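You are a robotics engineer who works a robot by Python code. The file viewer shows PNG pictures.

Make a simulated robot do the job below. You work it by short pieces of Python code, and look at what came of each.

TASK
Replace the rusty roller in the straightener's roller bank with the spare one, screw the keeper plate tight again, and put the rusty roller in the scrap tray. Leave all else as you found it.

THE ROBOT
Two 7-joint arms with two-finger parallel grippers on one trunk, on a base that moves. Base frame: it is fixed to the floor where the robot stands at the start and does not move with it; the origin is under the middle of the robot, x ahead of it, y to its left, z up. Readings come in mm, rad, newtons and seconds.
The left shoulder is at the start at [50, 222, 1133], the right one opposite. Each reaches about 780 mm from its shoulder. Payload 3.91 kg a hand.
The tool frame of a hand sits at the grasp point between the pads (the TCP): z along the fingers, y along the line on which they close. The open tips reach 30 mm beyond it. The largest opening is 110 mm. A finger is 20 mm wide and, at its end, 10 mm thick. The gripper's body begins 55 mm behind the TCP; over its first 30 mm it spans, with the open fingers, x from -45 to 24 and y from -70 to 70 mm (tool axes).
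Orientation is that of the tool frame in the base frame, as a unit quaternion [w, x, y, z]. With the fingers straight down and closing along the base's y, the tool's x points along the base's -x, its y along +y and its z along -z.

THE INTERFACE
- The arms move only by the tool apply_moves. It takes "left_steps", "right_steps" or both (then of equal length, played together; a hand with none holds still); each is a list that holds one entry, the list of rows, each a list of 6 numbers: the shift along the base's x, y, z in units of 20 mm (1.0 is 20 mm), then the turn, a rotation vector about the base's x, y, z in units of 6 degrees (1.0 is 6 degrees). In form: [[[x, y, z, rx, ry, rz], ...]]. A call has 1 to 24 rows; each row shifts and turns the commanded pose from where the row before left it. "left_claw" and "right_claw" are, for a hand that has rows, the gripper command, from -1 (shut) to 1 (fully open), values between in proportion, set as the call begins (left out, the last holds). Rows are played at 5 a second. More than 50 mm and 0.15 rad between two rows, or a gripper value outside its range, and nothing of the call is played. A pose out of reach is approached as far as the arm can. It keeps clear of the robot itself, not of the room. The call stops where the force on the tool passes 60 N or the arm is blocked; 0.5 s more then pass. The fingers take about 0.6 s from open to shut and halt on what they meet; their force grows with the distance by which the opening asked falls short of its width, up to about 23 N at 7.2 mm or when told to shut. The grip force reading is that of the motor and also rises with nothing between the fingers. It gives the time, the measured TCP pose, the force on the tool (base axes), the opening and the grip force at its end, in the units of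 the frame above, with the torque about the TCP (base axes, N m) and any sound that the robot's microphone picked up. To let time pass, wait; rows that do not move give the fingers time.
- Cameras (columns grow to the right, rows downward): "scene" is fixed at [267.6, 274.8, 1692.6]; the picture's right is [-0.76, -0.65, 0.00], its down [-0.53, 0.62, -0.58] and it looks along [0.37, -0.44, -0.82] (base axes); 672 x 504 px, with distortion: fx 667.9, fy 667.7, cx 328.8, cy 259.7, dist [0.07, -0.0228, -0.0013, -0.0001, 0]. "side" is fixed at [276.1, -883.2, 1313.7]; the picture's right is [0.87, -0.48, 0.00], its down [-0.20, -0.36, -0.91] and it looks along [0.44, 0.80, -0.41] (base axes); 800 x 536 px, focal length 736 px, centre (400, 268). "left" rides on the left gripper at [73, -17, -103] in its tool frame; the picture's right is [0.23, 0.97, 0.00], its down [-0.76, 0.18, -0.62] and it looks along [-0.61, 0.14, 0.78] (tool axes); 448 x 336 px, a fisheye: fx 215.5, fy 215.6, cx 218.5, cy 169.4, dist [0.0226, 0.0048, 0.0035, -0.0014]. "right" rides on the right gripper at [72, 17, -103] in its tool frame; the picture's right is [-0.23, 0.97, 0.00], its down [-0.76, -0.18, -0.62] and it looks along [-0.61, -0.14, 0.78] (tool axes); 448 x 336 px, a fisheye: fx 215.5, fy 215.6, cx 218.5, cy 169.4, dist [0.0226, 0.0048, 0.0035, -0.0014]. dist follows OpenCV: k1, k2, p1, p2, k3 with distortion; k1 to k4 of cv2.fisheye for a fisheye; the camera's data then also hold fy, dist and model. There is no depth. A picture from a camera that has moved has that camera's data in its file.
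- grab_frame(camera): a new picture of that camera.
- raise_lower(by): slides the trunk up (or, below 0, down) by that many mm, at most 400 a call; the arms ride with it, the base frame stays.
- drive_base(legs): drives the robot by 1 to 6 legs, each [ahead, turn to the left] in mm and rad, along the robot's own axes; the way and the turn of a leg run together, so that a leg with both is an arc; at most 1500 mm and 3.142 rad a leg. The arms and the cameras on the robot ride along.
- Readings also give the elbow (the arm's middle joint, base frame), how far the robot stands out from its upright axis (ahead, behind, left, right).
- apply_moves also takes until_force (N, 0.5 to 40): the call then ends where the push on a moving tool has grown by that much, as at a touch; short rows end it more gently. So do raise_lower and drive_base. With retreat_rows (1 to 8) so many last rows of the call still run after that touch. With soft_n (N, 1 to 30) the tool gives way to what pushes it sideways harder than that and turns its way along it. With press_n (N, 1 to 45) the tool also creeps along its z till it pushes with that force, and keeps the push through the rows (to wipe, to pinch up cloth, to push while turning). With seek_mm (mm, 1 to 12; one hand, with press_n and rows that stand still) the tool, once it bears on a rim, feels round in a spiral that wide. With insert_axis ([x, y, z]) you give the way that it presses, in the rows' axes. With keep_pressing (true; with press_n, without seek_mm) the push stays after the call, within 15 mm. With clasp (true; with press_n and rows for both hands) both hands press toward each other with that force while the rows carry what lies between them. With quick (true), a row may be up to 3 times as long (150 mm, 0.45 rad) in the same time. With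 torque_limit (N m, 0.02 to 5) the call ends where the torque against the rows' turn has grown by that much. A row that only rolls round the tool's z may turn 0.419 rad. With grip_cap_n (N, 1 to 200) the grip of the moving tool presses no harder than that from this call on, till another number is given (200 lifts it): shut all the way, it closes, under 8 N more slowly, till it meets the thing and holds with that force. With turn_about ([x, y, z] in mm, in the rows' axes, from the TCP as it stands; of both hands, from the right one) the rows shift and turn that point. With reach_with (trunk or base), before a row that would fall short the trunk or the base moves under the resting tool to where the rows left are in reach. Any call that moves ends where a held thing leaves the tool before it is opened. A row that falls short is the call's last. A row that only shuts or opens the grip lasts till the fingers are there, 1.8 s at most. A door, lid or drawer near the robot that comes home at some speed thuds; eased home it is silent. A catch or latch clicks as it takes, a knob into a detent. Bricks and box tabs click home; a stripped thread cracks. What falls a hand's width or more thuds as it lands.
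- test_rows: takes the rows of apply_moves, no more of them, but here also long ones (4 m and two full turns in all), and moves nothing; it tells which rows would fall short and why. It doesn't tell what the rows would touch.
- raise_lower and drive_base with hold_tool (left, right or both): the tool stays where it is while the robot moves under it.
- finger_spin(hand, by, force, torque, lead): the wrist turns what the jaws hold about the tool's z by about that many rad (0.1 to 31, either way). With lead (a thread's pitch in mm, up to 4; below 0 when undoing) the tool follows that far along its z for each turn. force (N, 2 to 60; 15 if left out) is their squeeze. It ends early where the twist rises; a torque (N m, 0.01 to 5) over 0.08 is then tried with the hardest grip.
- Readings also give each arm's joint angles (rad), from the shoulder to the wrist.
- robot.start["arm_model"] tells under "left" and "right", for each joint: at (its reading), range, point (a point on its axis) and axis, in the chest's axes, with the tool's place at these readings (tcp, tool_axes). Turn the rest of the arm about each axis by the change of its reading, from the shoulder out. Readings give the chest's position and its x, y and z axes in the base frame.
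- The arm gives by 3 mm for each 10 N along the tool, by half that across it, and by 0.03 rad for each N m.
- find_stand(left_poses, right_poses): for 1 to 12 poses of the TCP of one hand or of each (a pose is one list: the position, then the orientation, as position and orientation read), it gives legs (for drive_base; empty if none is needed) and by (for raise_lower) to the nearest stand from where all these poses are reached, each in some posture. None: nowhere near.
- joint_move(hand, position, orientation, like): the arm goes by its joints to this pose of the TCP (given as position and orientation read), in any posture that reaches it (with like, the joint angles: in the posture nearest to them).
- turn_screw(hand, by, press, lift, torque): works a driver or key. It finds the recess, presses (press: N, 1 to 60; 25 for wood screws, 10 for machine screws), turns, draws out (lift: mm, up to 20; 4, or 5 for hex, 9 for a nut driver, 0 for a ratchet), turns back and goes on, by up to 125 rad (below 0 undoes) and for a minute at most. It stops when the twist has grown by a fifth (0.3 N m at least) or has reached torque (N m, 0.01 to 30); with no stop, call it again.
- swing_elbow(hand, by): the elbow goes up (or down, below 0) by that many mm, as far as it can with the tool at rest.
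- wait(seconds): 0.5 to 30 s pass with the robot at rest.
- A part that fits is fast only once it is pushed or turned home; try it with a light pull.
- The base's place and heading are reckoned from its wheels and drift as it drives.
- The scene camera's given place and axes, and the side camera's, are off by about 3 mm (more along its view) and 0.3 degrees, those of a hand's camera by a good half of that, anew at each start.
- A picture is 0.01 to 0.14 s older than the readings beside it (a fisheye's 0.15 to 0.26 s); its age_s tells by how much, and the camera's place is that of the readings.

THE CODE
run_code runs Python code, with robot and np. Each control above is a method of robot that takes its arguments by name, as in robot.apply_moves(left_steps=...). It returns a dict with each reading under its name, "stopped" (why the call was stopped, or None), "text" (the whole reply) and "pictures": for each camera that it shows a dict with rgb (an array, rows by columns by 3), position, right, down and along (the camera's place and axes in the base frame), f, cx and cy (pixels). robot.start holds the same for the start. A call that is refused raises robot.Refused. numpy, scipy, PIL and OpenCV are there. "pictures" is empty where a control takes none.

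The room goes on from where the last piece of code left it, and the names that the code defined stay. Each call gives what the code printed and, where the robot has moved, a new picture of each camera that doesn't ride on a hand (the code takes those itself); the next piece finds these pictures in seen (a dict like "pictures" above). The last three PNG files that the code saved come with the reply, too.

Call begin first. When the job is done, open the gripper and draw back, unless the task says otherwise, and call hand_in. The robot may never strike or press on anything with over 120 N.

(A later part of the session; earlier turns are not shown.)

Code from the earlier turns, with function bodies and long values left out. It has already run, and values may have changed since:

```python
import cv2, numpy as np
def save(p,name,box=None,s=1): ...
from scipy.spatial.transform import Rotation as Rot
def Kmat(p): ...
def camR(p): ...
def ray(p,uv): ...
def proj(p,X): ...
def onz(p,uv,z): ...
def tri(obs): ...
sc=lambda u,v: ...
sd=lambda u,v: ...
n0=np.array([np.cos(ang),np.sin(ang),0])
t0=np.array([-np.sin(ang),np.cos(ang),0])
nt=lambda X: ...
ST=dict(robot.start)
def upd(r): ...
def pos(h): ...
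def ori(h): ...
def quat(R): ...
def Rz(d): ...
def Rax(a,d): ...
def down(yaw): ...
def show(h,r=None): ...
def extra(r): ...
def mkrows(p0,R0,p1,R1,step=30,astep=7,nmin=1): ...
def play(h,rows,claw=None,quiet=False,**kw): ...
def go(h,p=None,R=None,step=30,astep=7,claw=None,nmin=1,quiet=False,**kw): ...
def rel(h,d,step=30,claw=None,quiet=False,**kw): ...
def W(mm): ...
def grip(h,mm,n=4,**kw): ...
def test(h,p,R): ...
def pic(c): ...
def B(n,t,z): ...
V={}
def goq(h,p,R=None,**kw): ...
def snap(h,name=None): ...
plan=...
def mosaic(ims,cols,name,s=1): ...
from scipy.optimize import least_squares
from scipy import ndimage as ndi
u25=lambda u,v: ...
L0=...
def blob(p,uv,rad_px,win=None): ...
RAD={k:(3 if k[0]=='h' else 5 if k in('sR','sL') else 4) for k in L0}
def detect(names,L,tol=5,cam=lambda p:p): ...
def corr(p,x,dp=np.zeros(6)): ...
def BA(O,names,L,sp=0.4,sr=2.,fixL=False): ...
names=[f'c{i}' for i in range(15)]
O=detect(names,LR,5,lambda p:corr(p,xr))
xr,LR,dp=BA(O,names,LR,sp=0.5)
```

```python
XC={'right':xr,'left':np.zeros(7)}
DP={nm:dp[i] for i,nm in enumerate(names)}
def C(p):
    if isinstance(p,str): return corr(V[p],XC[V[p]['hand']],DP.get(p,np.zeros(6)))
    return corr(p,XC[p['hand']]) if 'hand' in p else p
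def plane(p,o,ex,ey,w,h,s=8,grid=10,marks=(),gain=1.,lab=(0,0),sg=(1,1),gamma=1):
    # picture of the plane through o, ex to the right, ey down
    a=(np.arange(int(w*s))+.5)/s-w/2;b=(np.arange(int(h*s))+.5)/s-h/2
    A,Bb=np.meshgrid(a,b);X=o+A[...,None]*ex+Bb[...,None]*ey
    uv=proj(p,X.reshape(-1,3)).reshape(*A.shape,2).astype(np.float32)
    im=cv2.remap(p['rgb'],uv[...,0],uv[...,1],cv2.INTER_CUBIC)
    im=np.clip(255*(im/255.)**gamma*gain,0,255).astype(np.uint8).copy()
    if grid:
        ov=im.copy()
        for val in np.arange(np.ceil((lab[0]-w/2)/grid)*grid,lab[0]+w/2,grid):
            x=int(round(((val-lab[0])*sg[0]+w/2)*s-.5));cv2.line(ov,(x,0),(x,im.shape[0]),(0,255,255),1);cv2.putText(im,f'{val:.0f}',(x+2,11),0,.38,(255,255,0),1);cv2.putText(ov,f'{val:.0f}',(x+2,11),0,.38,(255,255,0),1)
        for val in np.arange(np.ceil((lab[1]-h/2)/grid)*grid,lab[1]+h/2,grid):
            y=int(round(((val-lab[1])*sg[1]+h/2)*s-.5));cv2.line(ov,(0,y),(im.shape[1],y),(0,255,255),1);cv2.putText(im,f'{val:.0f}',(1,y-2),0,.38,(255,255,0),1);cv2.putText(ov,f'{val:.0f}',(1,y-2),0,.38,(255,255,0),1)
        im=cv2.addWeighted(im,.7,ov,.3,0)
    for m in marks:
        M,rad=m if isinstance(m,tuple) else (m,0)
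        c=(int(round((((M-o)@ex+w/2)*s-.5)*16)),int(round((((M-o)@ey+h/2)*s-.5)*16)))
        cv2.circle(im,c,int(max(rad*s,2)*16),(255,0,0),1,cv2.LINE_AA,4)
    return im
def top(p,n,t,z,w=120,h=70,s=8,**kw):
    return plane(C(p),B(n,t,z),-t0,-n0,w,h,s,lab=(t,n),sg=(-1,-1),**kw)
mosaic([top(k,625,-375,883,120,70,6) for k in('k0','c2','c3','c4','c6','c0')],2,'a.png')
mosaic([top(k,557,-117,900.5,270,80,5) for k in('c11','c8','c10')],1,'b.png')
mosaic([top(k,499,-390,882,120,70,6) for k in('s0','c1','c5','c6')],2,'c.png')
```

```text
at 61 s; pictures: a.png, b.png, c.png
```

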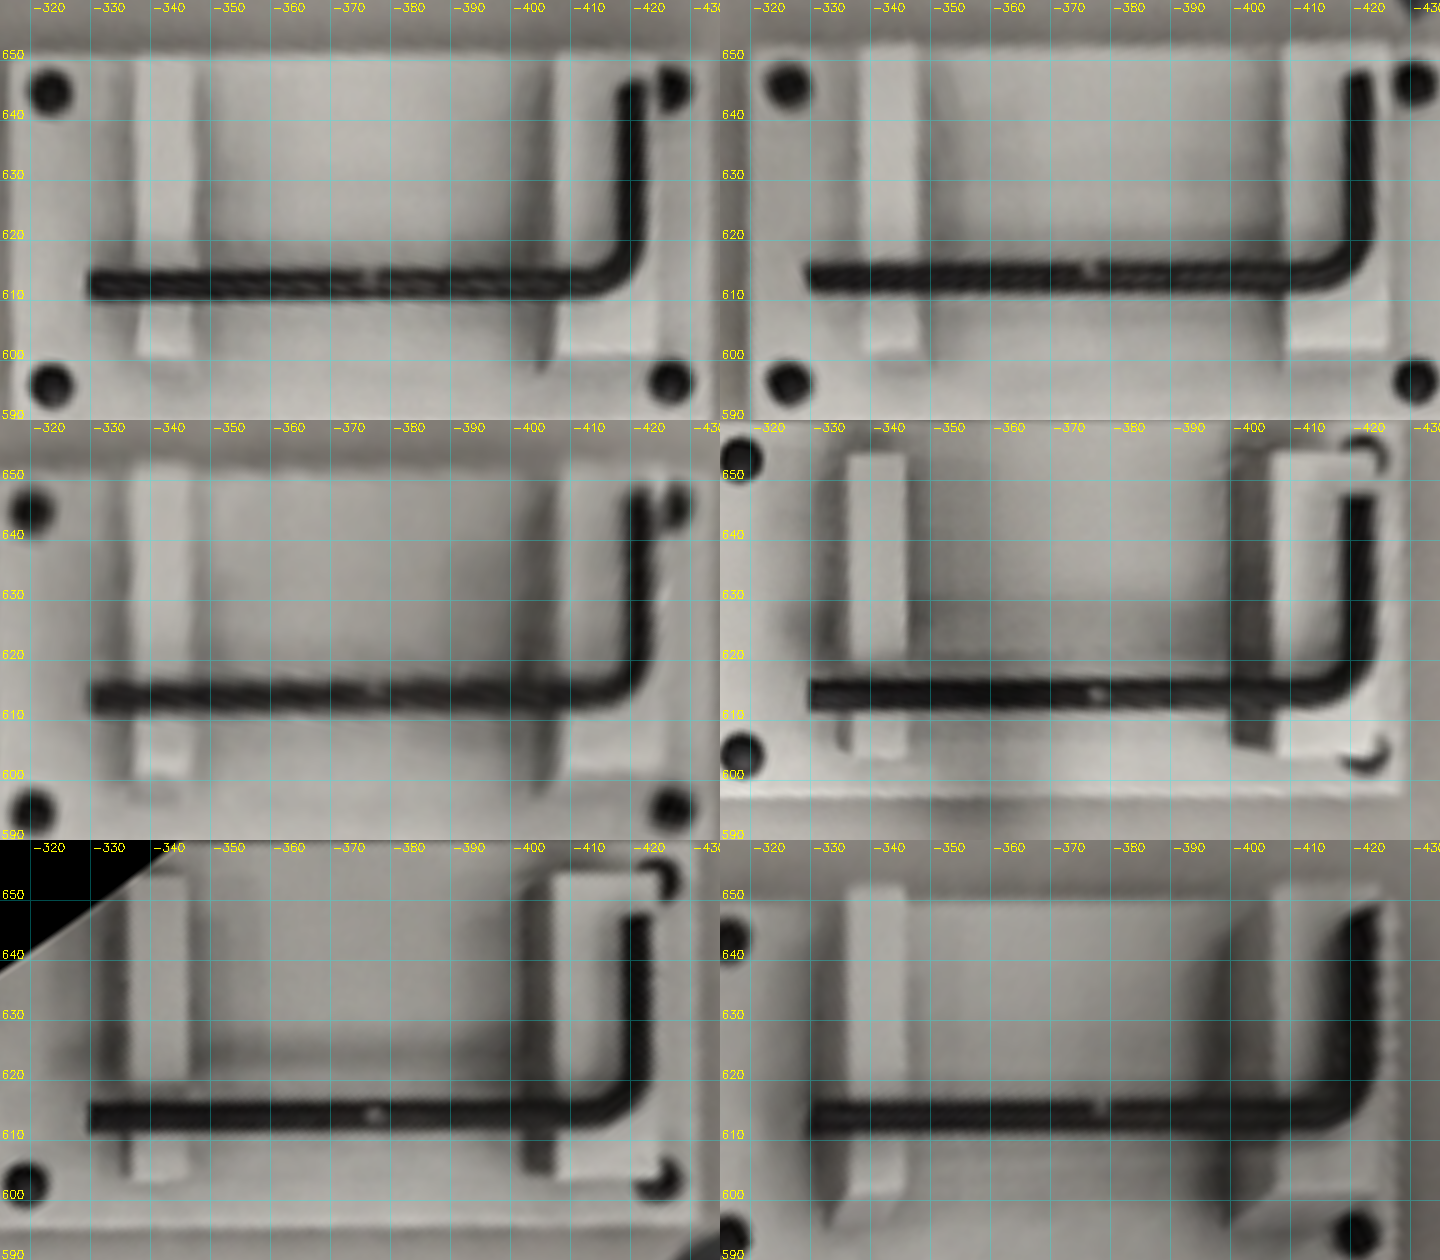

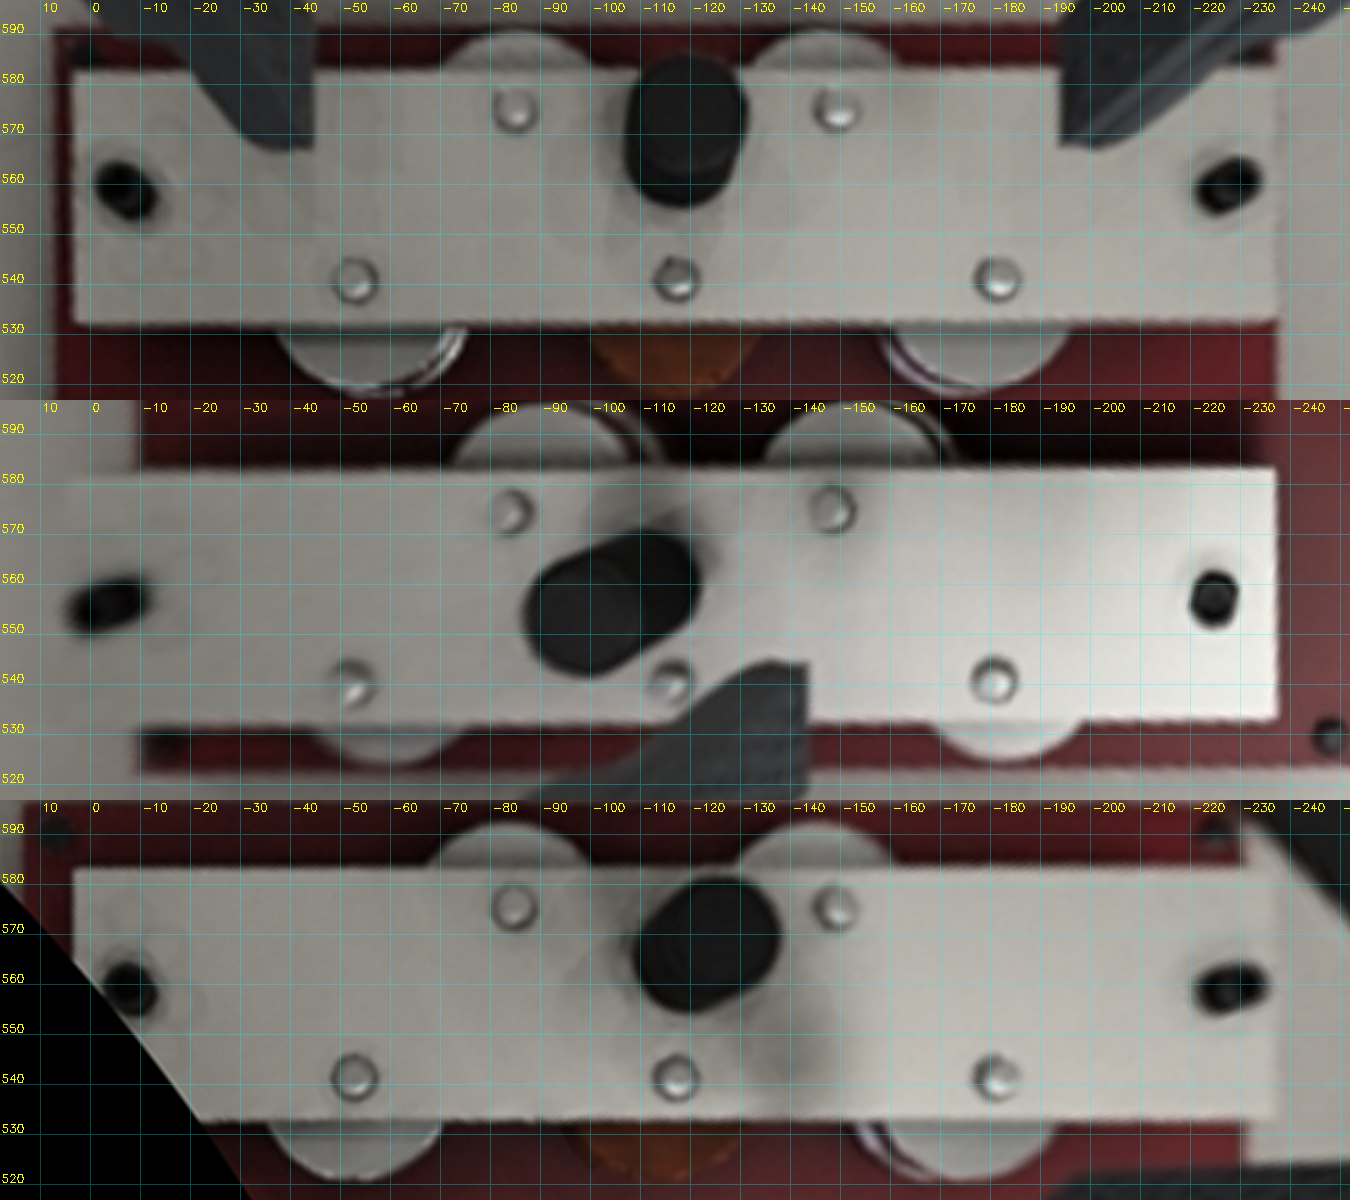

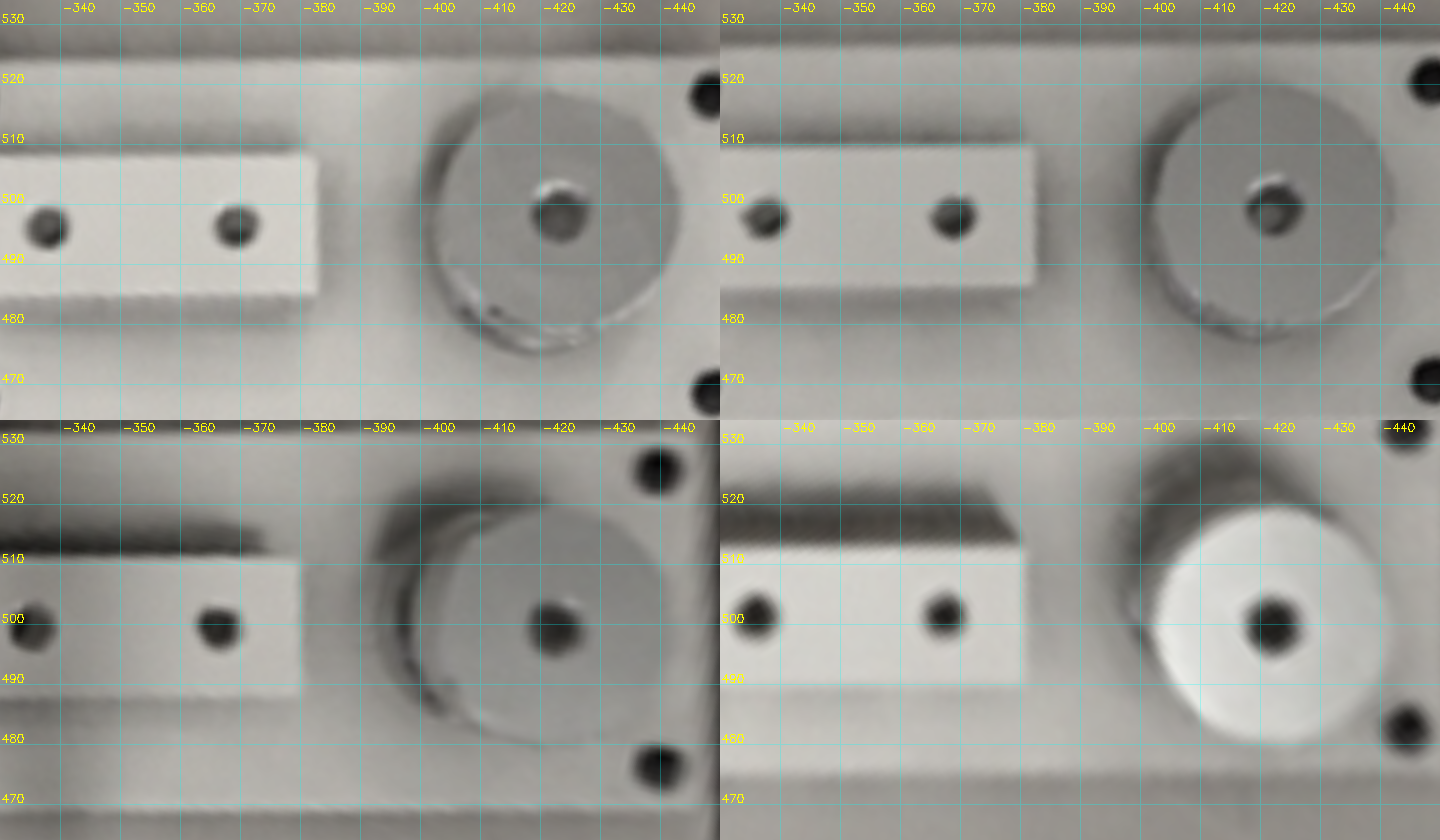

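```python
goq('right',B(557,-200,1020),down(-50));goq('right',B(500,-500,1040),down(-50));show('right')
plan=[(557,-10,1050,16),(557,-10,965,16),(557,-10,965,-30),(557,-10,965,100),(557,-20,975,180),(557,-223,975,180),(557,-223,965,110),(520,-270,980,80),(540,-270,1000,16),(557,-223,965,-20),(557,-115,980,16)]
for i,(a,b,c,y) in enumerate(plan):
    r=goq('left',B(a,b,c),down(y),astep=8)
    if r.get('stopped'): break
    snap('left',f'l{i}');print(i,nt(pos('left')),ST['left_joint angles'],ST['chest position'])
ln=[f'l{i}' for i in range(1,len(plan))]
mosaic([V[k] for k in ln],4,'a.png')
OL=detect(ln,LR,6);print(len(OL),{k:sum(o[1]==k for o in OL) for k in L0})
xl,LL,dpl=BA(OL,ln,LR,sp=0.5,fixL=True)
OL=detect(ln,LR,4,lambda p:corr(p,xl));print(len(OL),{k:sum(o[1]==k for o in OL) for k in L0})
xl,LL,dpl=BA(OL,ln,LR,sp=0.5,fixL=True);print(dpl)
for k,v in LL.items():print(k,nt(v),nt(v-LR[k]))
```

```text
right: p=[ 618.6 -344.9 1036.7] z=[-0.005, 0.003, -1.0] yaw=-50.41 F=[-0.6, -0.7, -0.1] T=[0.0, 0.02, 0.02] w=110.1 g=0.1 q=[1.6, 1.395, -1.412, 2.101, -1.464, 1.731, -1.255]
0 [ 556.38  -12.26 1050.8 ] [1.693, 0.73, -1.492, 1.895, -1.426, 1.695, -1.979] [188.9, -119.5, 1171.6]
1 [556.77  -9.46 964.1 ] [1.541, 0.744, -1.602, 1.922, -1.609, 1.534, -1.97] [188.9, -119.5, 1175.0]
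2 [557.82 -10.49 964.4 ] [1.534, 0.745, -1.592, 1.918, -1.609, 1.532, -2.786] [188.9, -119.5, 1175.0]
3 [556.38 -10.81 965.1 ] [1.494, 0.745, -1.56, 1.922, -1.639, 1.552, -0.517] [188.5, -119.4, 1180.2]
4 [556.29 -19.83 974.  ] [1.482, 0.719, -1.518, 1.916, -1.637, 1.587, 0.904] [188.4, -118.9, 1181.7]
5 [ 558.16 -221.88  976.1 ] [1.506, 0.063, -1.52, 1.489, -1.639, 1.614, 1.133] [187.7, -119.0, 1172.2]
6 [ 557.55 -225.45  963.5 ] [1.51, 0.051, -1.559, 1.478, -1.63, 1.583, -0.086] [187.7, -119.1, 1172.2]
7 [ 517.95 -268.5   980.9 ] [1.541, -0.075, -1.543, 1.484, -1.604, 1.599, -0.475] [187.7, -119.1, 1172.2]
8 [ 540.48 -269.76  999.8 ] [1.58, -0.089, -1.522, 1.382, -1.564, 1.621, -1.681] [187.7, -119.1, 1172.2]
9 [ 556.88 -223.07  965.8 ] [1.522, 0.065, -1.571, 1.491, -1.611, 1.559, -2.361] [187.7, -119.1, 1172.2]
10 [ 556.32 -115.13  979.9 ] [1.541, 0.417, -1.546, 1.784, -1.599, 1.587, -1.789] [187.7, -119.1, 1172.2]
35 {'s1': 0, 's2': 4, 's3': 0, 's4': 4, 'h1': 3, 'h2': 5, 'k1': 0, 'k2': 4, 'k4': 1, 'sR': 7, 'sL': 7}
rms px 0.0620116898728855 max 0.12674171119266475 cam [-1.26  0.62  0.84 -2.08  0.18  1.91  1.59]
36 {'s1': 0, 's2': 4, 's3': 0, 's4': 5, 'h1': 3, 'h2': 5, 'k1': 0, 'k2': 4, 'k4': 1, 'sR': 7, 'sL': 7}
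rms px 0.06256275594958731 max 0.1204533987178138 cam [-1.33  0.66  0.88 -1.93  0.34  1.94  1.28]
[[ 0.38 -0.32  0.07 -0.29 -0.35 -0.01]
 [-0.31  0.73 -0.2   0.58  0.29  0.01]
 [-0.77  0.31  0.23  0.3   0.6   0.03]
 [-0.77  0.38  0.27  0.3   0.66 -0.13]
 [-1.69  0.07  0.02 -0.46  1.08  0.76]
 [ 0.04 -0.11 -0.11 -0.05  0.14 -0.18]
 [-0.08 -0.06  0.37 -0.11 -0.23 -0.5 ]
 [-0.48  0.31  0.03  0.69  1.11 -0.41]
 [-0.89 -0.28 -0.64 -0.52  0.69  0.2 ]
 [-0.44 -0.18 -0.16 -0.54  0.48 -0.24]]
s1 [ 472.76 -454.6   866.67] [0. 0. 0.]
s2 [ 472.17 -320.66  866.48] [ 0.2  -0.01 -0.01]
s3 [ 526.68 -454.43  866.55] [0. 0. 0.]
s4 [ 526.11 -320.47  866.48] [ 0.14 -0.03 -0.03]
h1 [ 498.95 -368.75  877.43] [ 0.05  0.03 -0.01]
h2 [ 498.85 -336.66  877.38] [ 0.08  0.04 -0.  ]
k1 [ 601.89 -433.65  867.63] [0. 0. 0.]
k2 [ 602.11 -320.3   866.5 ] [-0.01 -0.14  0.04]
k4 [ 656.19 -320.03  866.16] [-0.03 -0.03 -0.02]
sR [ 558.91 -225.33  903.56] [ 0.38 -0.18  0.02]
sL [558.32  -9.27 903.29] [ 0.84 -0.43  0.03]
at 92 s; pictures: scene, side, a.png
```

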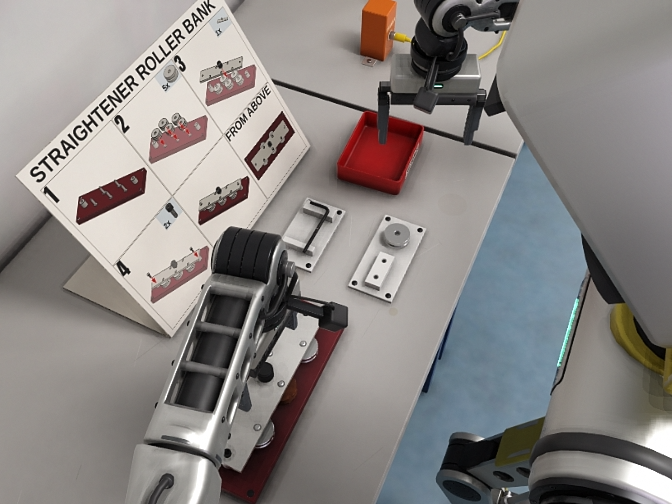

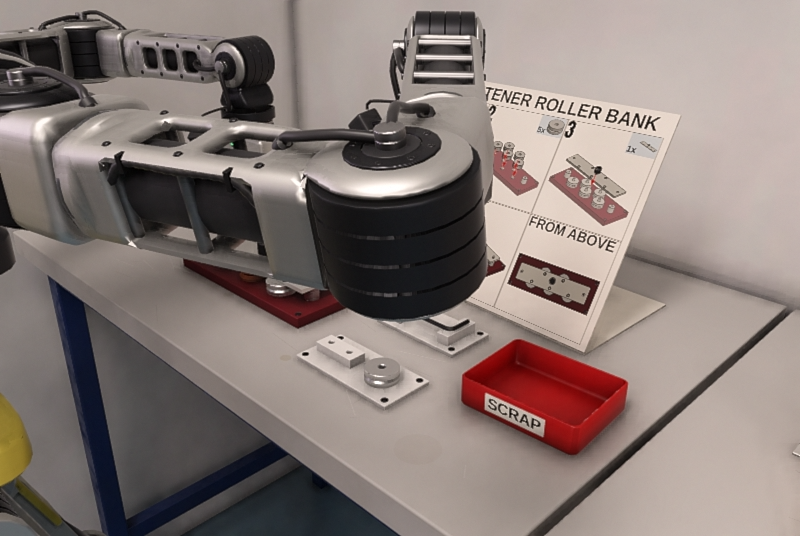

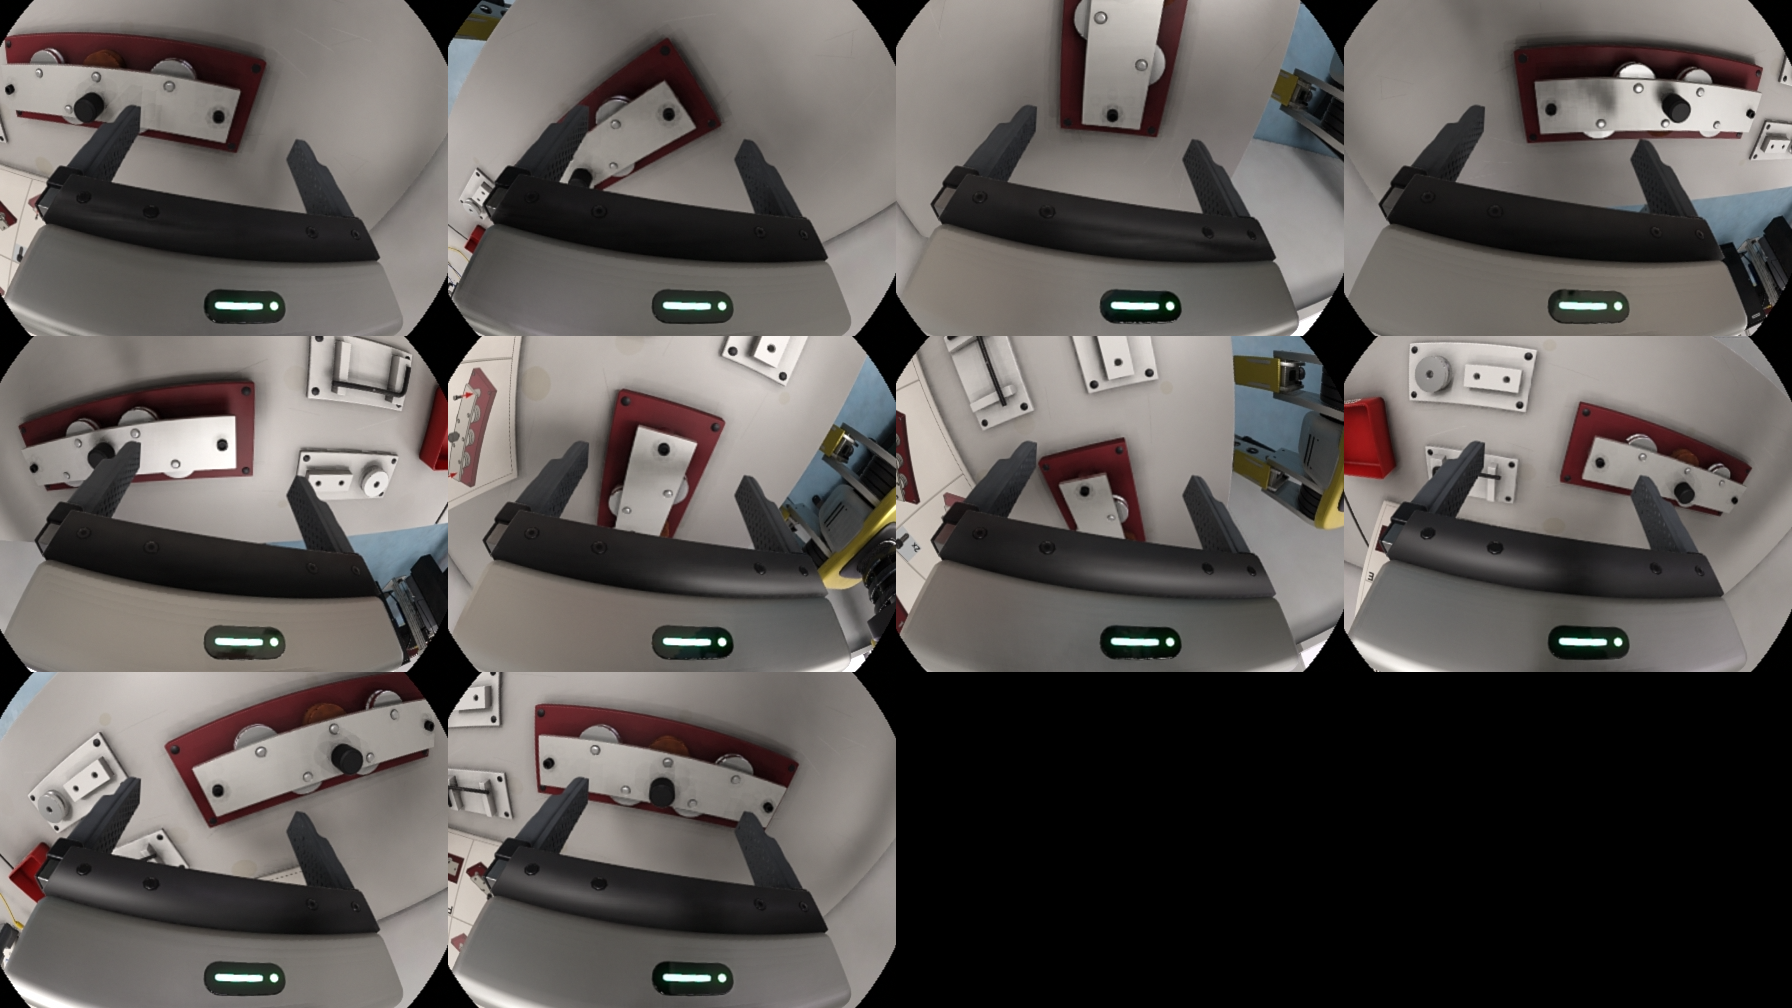

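```python
xl,LL,dpl=BA(OL,ln,LR,sp=0.5);print(dpl)
for k,v in LL.items():print(k,nt(v),nt(v-LR[k]))
XC['left']=xl;DP.update({nm:dpl[i] for i,nm in enumerate(ln)})
goq('left',B(480,120,1060),down(16));show('left')
def toolpts(p,pts): return p['tcp']+np.array(pts,float)@p['R'].T
def overlay(p,lines,box,s=6,gamma=.6,cor=True):
    q=C(p) if cor else p
    im=cv2.resize(q['rgb'][box[1]:box[3],box[0]:box[2]],None,fx=s,fy=s,interpolation=cv2.INTER_CUBIC)
    im=(255*(im/255.)**gamma).astype(np.uint8).copy()
    for L in lines:
        uv=(proj(q,L)-box[:2]+.5)*s-.5
        if len(uv)==1: cv2.circle(im,tuple(int(a*16) for a in uv[0]),32,(255,0,0),1,cv2.LINE_AA,4)
        else: cv2.polylines(im,[(uv*16).astype(np.int32)],False,(255,0,0),1,cv2.LINE_AA,4)
    return im
ims=[]
for k in('c13','l2'):
    p=V[k];ims.append(overlay(p,[toolpts(p,[[10,s*55,-30],[10,s*55,30],[-10,s*55,30],[-10,s*55,-30]]) for s in(1,-1)],(90,90,370,220),5))
mosaic(ims,1,'a.png')
```

```text
rms px 0.05711419651146682 max 0.13020420500751584 cam [-1.65  0.31 -0.04 -2.19 -0.17  0.51  0.99]
[[ 0.63 -0.4   0.13 -0.35 -0.52 -0.01]
 [ 0.07  0.8  -0.05  0.61 -0.06  0.01]
 [-0.45 -0.03  0.06 -0.03  0.4   0.01]
 [-0.09  0.    0.2  -0.39 -0.02  0.18]
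 [-0.73 -0.12  0.05 -0.32  0.6   0.58]
 [ 0.57 -0.31 -0.16 -0.37 -0.36  0.04]
 [ 0.47 -0.11  0.32 -0.19 -1.01 -0.63]
 [-0.03  0.53  0.01  1.13  0.31 -0.32]
 [-0.28 -0.02 -0.56 -0.07  0.23  0.22]
 [-0.12 -0.17 -0.06 -0.5   0.08 -0.19]]
s1 [ 472.76 -454.6   866.67] [-0.  0.  0.]
s2 [ 473.28 -320.75  867.92] [ 1.31 -0.1   1.44]
s3 [ 526.68 -454.43  866.55] [-0. -0.  0.]
s4 [ 527.07 -320.5   867.88] [ 1.11 -0.06  1.37]
h1 [ 500.02 -368.68  878.89] [1.13 0.1  1.46]
h2 [ 499.89 -336.67  878.81] [1.12 0.03 1.43]
k1 [ 601.89 -433.65  867.63] [ 0. -0.  0.]
k2 [ 602.91 -320.26  868.01] [ 0.79 -0.1   1.56]
k4 [ 657.32 -319.85  866.98] [1.1  0.14 0.8 ]
sR [ 559.69 -225.52  904.89] [ 1.15 -0.37  1.35]
sL [558.82  -9.68 904.61] [ 1.34 -0.84  1.35]
left: p=[ 428.9  247.4 1059.7] z=[0.0, -0.002, -1.0] yaw=15.87 F=[0.2, 0.3, 0.2] T=[0.02, 0.0, -0.01] w=109.9 g=0.1 q=[1.641, 1.264, -1.354, 2.197, -1.384, 1.785, -2.201]
at 94 s; pictures: scene, side, a.png
```

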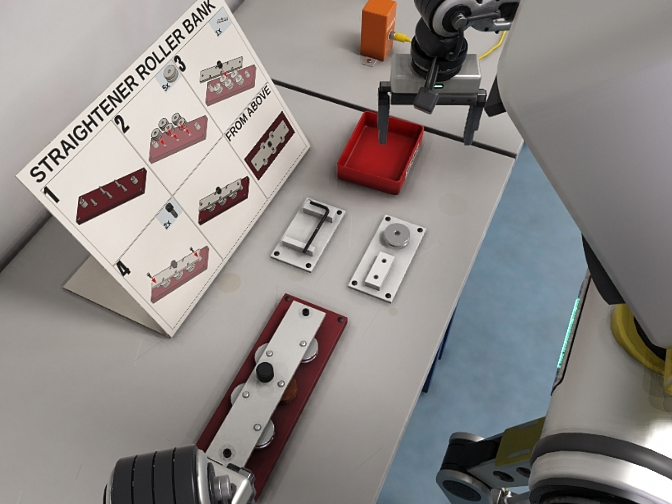

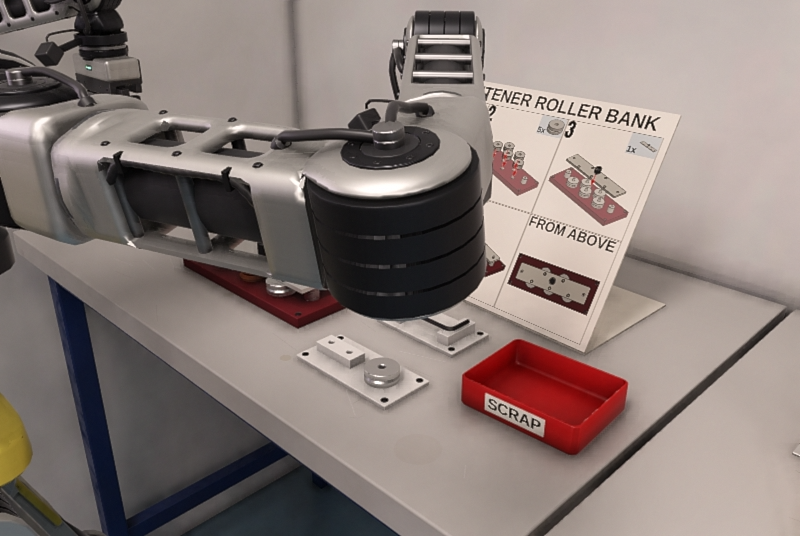

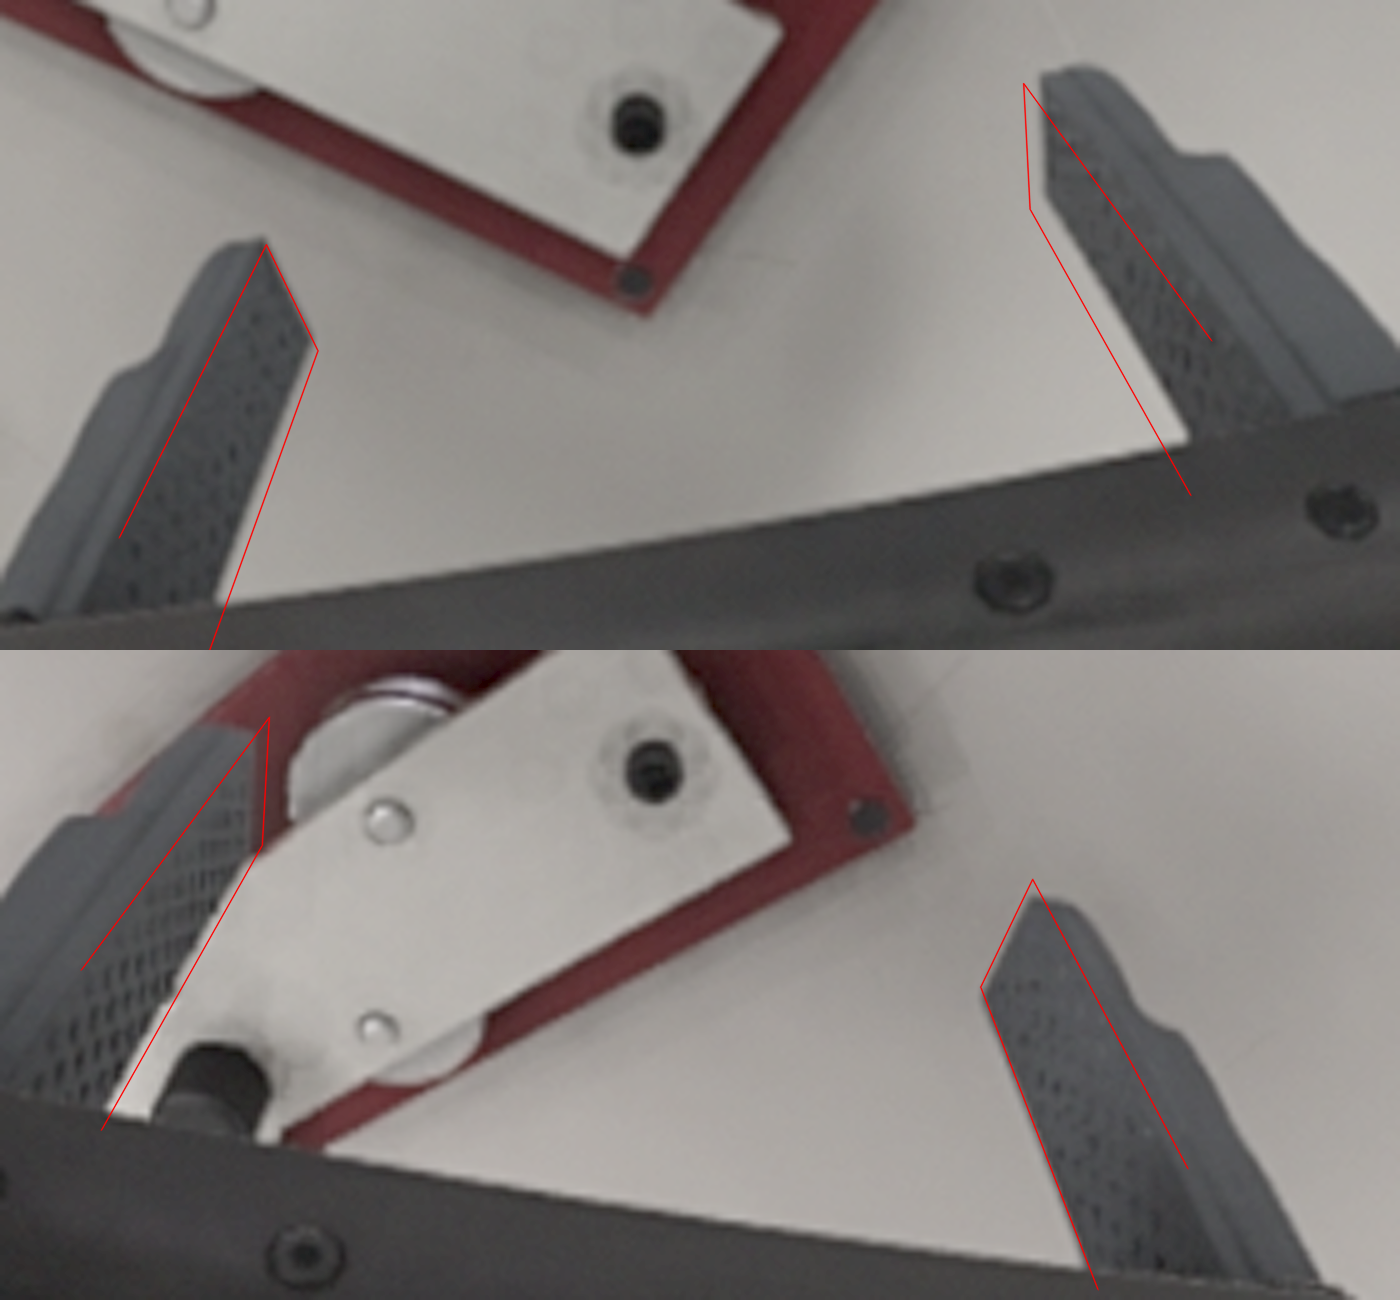

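```python
goq('right',B(520,-400,1020),down(-160));
FP={}
for h in('right','left'):
    for w in(110,60,20,0):
        grip(h,w,n=5,quiet=True);FP[h,w]=snap(h);FP[h,w]['w']=ST[h+'_width'];print(h,w,ST[h+'_width'],ST[h+'_grasp_force'])
    grip(h,40,quiet=True)
for h,fn in(('right','a.png'),('left','b.png')):
    ims=[]
    for w in(110,60,20,0):
        p=FP[h,w];ims.append(overlay(p,[toolpts(p,[[10,s*p['w']/2,-30],[10,s*p['w']/2,30],[-10,s*p['w']/2,30],[-10,s*p['w']/2,-30]]) for s in(1,-1)],(115,95,335,175),6))
    mosaic(ims,1,fn)
```

```text
right 110 110.1 0.0
right 60 60.4 0.1
right 20 20.6 0.0
right 0 0.0 15.9
left 110 109.9 0.0
left 60 59.5 0.0
left 20 20.6 0.0
left 0 0.0 15.4
at 115 s; pictures: scene, side, a.png, b.png
```

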